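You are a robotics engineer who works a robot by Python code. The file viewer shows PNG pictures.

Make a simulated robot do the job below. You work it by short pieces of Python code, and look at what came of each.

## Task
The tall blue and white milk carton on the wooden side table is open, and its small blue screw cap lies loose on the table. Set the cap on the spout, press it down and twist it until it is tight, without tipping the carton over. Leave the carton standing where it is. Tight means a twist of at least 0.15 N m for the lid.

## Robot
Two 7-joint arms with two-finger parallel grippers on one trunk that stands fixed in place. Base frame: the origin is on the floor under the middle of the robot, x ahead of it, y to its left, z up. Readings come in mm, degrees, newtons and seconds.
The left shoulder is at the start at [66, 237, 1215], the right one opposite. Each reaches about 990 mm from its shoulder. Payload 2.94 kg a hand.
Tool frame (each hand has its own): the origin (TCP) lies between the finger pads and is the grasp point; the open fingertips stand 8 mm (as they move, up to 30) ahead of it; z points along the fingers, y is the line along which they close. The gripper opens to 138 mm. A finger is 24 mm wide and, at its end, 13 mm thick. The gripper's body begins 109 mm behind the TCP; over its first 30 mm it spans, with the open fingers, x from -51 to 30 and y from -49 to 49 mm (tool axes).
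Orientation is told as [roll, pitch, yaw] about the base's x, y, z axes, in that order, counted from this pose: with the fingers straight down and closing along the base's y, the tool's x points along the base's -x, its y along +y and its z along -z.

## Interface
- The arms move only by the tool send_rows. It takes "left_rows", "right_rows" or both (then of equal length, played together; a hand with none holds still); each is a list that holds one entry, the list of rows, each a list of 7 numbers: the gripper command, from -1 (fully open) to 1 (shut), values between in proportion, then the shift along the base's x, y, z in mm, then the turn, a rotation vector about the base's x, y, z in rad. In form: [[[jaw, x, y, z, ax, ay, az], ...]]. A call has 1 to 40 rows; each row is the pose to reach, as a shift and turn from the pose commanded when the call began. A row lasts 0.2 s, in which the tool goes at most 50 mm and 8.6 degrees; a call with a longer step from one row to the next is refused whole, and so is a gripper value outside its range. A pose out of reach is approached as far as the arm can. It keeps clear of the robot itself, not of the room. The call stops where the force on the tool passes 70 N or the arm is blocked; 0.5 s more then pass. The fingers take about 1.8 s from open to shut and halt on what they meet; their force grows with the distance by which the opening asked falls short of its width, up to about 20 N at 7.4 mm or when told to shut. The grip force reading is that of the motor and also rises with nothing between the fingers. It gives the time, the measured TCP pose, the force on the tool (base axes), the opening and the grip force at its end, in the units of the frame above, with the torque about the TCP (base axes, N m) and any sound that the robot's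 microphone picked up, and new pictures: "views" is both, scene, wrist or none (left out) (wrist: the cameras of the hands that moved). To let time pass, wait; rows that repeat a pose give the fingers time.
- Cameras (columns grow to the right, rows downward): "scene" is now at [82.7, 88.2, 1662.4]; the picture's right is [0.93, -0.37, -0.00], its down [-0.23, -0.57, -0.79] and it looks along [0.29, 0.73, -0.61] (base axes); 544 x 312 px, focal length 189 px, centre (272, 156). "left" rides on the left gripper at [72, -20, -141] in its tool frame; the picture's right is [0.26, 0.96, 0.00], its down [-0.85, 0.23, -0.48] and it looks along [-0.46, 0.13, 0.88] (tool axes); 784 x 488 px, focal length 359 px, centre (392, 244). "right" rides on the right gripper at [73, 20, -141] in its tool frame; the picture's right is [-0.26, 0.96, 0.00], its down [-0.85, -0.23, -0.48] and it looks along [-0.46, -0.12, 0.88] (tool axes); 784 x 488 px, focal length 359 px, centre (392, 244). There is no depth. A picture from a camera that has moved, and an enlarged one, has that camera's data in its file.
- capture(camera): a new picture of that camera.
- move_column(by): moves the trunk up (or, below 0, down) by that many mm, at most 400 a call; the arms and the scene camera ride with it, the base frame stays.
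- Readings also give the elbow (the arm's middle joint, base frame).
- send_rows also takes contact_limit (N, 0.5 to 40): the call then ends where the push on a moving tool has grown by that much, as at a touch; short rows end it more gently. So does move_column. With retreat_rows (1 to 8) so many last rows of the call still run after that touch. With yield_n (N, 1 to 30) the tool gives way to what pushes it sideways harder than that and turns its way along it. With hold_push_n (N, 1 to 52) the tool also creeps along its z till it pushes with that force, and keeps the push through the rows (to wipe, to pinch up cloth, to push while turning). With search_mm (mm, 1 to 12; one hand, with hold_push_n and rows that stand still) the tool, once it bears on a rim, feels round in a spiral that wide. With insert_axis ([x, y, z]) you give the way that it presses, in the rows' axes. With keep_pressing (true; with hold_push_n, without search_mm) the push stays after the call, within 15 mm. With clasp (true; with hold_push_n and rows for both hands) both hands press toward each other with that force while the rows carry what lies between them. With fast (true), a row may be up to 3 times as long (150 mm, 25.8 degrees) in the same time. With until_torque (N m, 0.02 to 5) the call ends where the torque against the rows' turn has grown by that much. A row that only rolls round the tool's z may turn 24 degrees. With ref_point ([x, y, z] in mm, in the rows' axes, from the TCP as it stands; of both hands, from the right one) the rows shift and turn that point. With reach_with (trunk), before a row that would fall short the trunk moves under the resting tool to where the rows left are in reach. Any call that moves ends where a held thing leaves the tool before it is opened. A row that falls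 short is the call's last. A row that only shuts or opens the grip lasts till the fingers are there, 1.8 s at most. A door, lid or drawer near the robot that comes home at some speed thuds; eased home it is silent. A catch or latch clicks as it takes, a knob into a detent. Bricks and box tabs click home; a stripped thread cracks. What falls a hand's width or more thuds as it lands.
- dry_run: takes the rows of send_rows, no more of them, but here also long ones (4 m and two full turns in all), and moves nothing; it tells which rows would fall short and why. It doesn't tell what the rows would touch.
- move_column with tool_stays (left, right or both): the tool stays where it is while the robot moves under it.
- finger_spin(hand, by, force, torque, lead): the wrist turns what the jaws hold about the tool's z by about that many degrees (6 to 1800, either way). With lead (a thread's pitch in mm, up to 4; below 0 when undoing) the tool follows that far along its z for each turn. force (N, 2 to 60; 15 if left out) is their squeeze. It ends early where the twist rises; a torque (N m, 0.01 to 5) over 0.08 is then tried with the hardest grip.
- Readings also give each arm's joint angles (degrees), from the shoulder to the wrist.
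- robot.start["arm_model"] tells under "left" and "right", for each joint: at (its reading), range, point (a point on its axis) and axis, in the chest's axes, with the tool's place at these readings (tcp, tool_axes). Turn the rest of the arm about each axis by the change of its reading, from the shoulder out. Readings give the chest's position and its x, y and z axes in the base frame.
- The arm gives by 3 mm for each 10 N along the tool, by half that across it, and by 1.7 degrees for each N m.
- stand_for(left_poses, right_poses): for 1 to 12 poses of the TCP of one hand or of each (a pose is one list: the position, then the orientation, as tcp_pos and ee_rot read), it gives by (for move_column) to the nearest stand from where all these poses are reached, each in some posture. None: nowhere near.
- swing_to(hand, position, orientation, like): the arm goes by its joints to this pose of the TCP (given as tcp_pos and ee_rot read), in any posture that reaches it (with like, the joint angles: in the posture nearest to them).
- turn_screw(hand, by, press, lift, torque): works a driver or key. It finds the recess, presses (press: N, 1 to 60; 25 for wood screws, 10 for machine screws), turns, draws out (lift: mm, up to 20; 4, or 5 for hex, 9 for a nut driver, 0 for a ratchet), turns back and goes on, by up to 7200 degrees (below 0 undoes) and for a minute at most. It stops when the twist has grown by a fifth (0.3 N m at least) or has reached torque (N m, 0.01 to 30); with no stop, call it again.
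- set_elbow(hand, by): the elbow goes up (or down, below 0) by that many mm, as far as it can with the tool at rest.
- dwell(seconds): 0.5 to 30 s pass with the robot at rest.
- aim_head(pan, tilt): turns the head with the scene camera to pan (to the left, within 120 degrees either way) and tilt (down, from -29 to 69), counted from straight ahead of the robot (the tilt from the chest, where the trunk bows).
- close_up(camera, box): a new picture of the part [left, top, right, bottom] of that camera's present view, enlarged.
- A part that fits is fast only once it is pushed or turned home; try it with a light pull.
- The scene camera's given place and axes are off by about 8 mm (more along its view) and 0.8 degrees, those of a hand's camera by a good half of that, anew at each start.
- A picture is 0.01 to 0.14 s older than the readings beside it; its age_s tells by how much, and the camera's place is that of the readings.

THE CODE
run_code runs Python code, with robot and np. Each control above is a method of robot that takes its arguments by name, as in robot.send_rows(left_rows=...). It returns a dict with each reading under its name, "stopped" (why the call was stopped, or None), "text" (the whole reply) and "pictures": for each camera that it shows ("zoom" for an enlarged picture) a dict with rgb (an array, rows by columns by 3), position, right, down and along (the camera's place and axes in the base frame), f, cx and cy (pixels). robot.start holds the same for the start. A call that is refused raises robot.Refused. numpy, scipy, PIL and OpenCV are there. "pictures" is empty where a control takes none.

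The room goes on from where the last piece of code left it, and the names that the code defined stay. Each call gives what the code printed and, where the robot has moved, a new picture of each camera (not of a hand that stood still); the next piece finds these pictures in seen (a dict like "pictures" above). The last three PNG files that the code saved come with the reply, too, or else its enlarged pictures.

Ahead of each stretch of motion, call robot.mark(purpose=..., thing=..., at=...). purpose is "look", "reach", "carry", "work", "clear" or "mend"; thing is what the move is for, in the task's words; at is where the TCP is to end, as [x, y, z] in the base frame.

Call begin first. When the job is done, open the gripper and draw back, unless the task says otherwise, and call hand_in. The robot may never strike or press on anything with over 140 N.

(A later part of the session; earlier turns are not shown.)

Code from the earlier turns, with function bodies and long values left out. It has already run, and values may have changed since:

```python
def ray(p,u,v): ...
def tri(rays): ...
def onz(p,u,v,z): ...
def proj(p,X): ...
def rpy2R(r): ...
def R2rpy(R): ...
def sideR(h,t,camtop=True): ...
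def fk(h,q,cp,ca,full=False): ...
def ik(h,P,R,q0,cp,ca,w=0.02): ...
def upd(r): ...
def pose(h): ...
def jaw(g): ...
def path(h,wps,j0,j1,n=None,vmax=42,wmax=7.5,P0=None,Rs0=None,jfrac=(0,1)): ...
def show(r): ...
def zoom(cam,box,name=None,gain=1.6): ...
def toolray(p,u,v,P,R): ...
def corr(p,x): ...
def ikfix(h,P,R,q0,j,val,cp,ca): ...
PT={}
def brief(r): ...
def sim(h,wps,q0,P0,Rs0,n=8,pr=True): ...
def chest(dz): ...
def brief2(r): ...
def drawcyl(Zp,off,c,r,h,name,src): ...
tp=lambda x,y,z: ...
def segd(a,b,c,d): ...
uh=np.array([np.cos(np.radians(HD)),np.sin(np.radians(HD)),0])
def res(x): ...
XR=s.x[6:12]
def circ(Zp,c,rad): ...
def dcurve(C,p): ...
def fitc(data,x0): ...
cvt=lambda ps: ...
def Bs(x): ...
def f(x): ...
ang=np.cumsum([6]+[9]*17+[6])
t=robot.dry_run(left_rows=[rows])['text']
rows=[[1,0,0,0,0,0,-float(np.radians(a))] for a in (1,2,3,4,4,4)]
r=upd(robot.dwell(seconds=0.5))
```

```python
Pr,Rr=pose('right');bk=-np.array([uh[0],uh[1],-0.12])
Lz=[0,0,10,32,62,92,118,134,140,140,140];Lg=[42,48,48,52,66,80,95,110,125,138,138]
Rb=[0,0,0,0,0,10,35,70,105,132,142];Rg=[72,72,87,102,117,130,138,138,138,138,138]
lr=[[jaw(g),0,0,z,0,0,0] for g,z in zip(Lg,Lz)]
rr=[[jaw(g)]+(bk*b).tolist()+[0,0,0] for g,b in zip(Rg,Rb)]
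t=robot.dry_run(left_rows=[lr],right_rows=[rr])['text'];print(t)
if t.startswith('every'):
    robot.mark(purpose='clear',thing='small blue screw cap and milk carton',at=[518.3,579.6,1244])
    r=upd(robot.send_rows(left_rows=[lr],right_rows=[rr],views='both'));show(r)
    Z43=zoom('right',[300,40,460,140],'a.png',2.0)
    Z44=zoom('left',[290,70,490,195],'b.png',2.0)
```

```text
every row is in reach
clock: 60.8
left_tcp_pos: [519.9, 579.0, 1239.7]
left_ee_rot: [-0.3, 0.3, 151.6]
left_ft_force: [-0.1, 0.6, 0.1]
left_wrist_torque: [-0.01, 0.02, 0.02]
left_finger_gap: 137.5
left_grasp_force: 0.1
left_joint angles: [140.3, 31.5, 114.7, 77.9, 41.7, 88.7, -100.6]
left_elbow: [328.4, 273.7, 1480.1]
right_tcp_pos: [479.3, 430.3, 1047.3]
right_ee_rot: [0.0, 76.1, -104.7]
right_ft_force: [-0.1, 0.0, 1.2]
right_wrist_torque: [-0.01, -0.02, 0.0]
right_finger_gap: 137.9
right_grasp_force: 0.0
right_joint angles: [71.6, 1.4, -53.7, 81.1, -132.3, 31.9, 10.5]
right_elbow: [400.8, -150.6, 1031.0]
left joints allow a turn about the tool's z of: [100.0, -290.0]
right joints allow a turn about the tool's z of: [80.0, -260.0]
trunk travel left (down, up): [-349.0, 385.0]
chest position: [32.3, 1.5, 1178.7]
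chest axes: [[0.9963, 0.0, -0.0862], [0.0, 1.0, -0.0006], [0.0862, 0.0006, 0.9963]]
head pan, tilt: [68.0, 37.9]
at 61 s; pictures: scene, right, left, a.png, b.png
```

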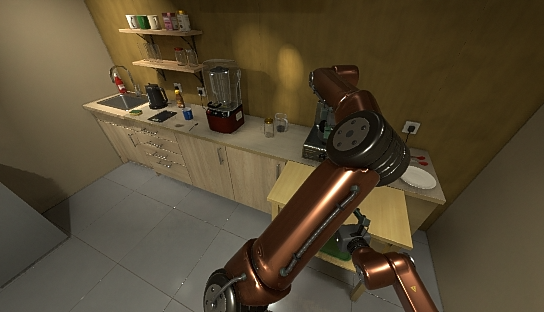

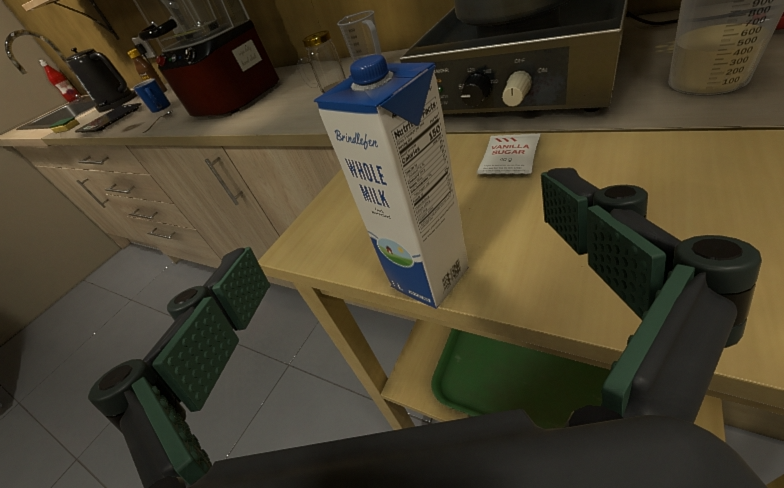

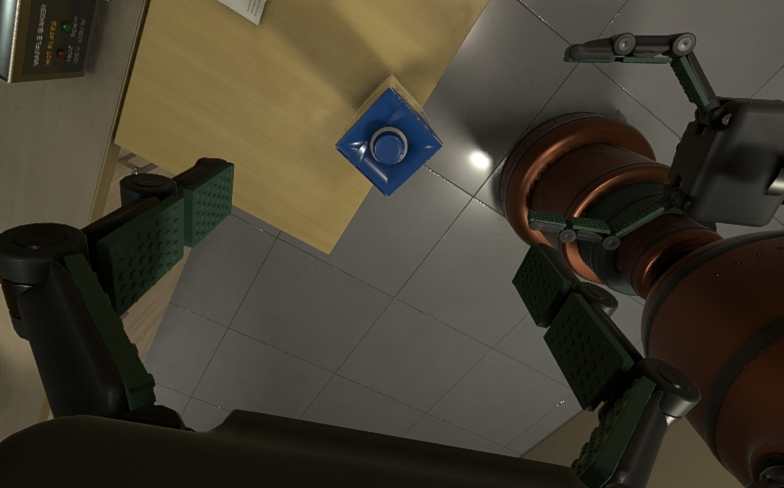

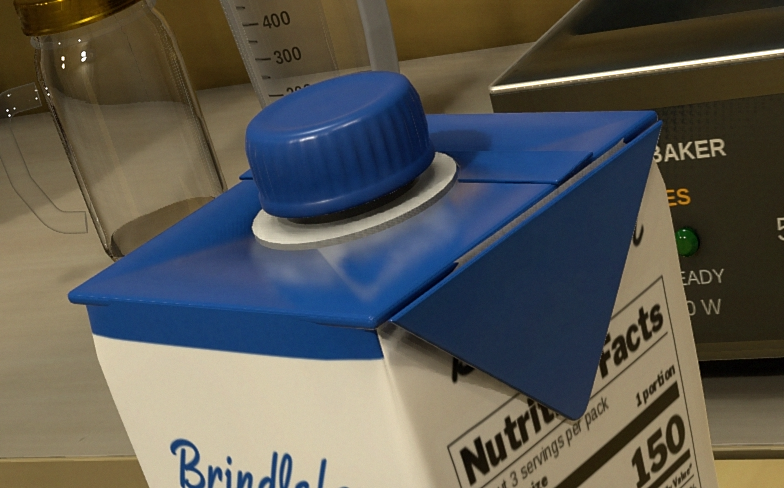

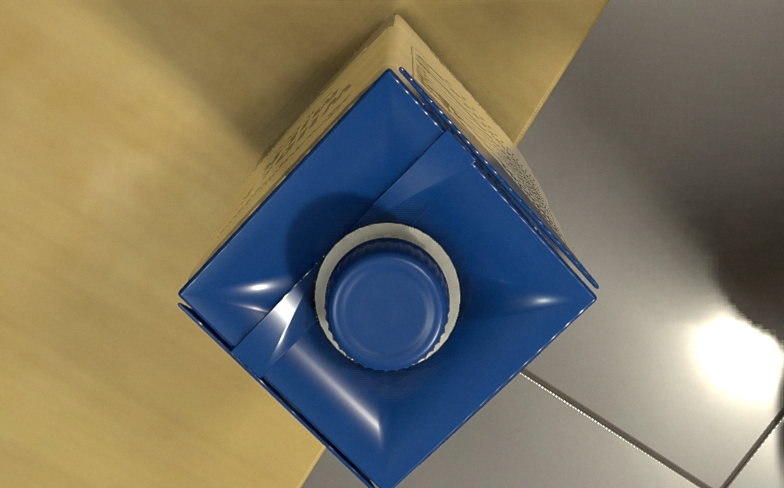

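```python
B=corr(Z43,XR)
now={k:onz(B,*uv,PT[k][2]) for k,uv in dict(c1=(374,322),c2=(70,295),c4=(657,113)).items()}
for k in now: print(k,now[k]-PT[k])
a=now['c4']-now['c2'];b=PT['c4']-PT['c2'];print('turned',np.degrees(np.arctan2(a[1],a[0])-np.arctan2(b[1],b[0])))
```

```text
c1 [-0.8  1.9  0. ]
c2 [-0.3  2.9  0. ]
c4 [-0.   1.1  0. ]
turned -0.9971059133093503
at 61 s; pictures: none, as the robot has not moved
```

Request:
hand_in()

```text
Handed in.
```

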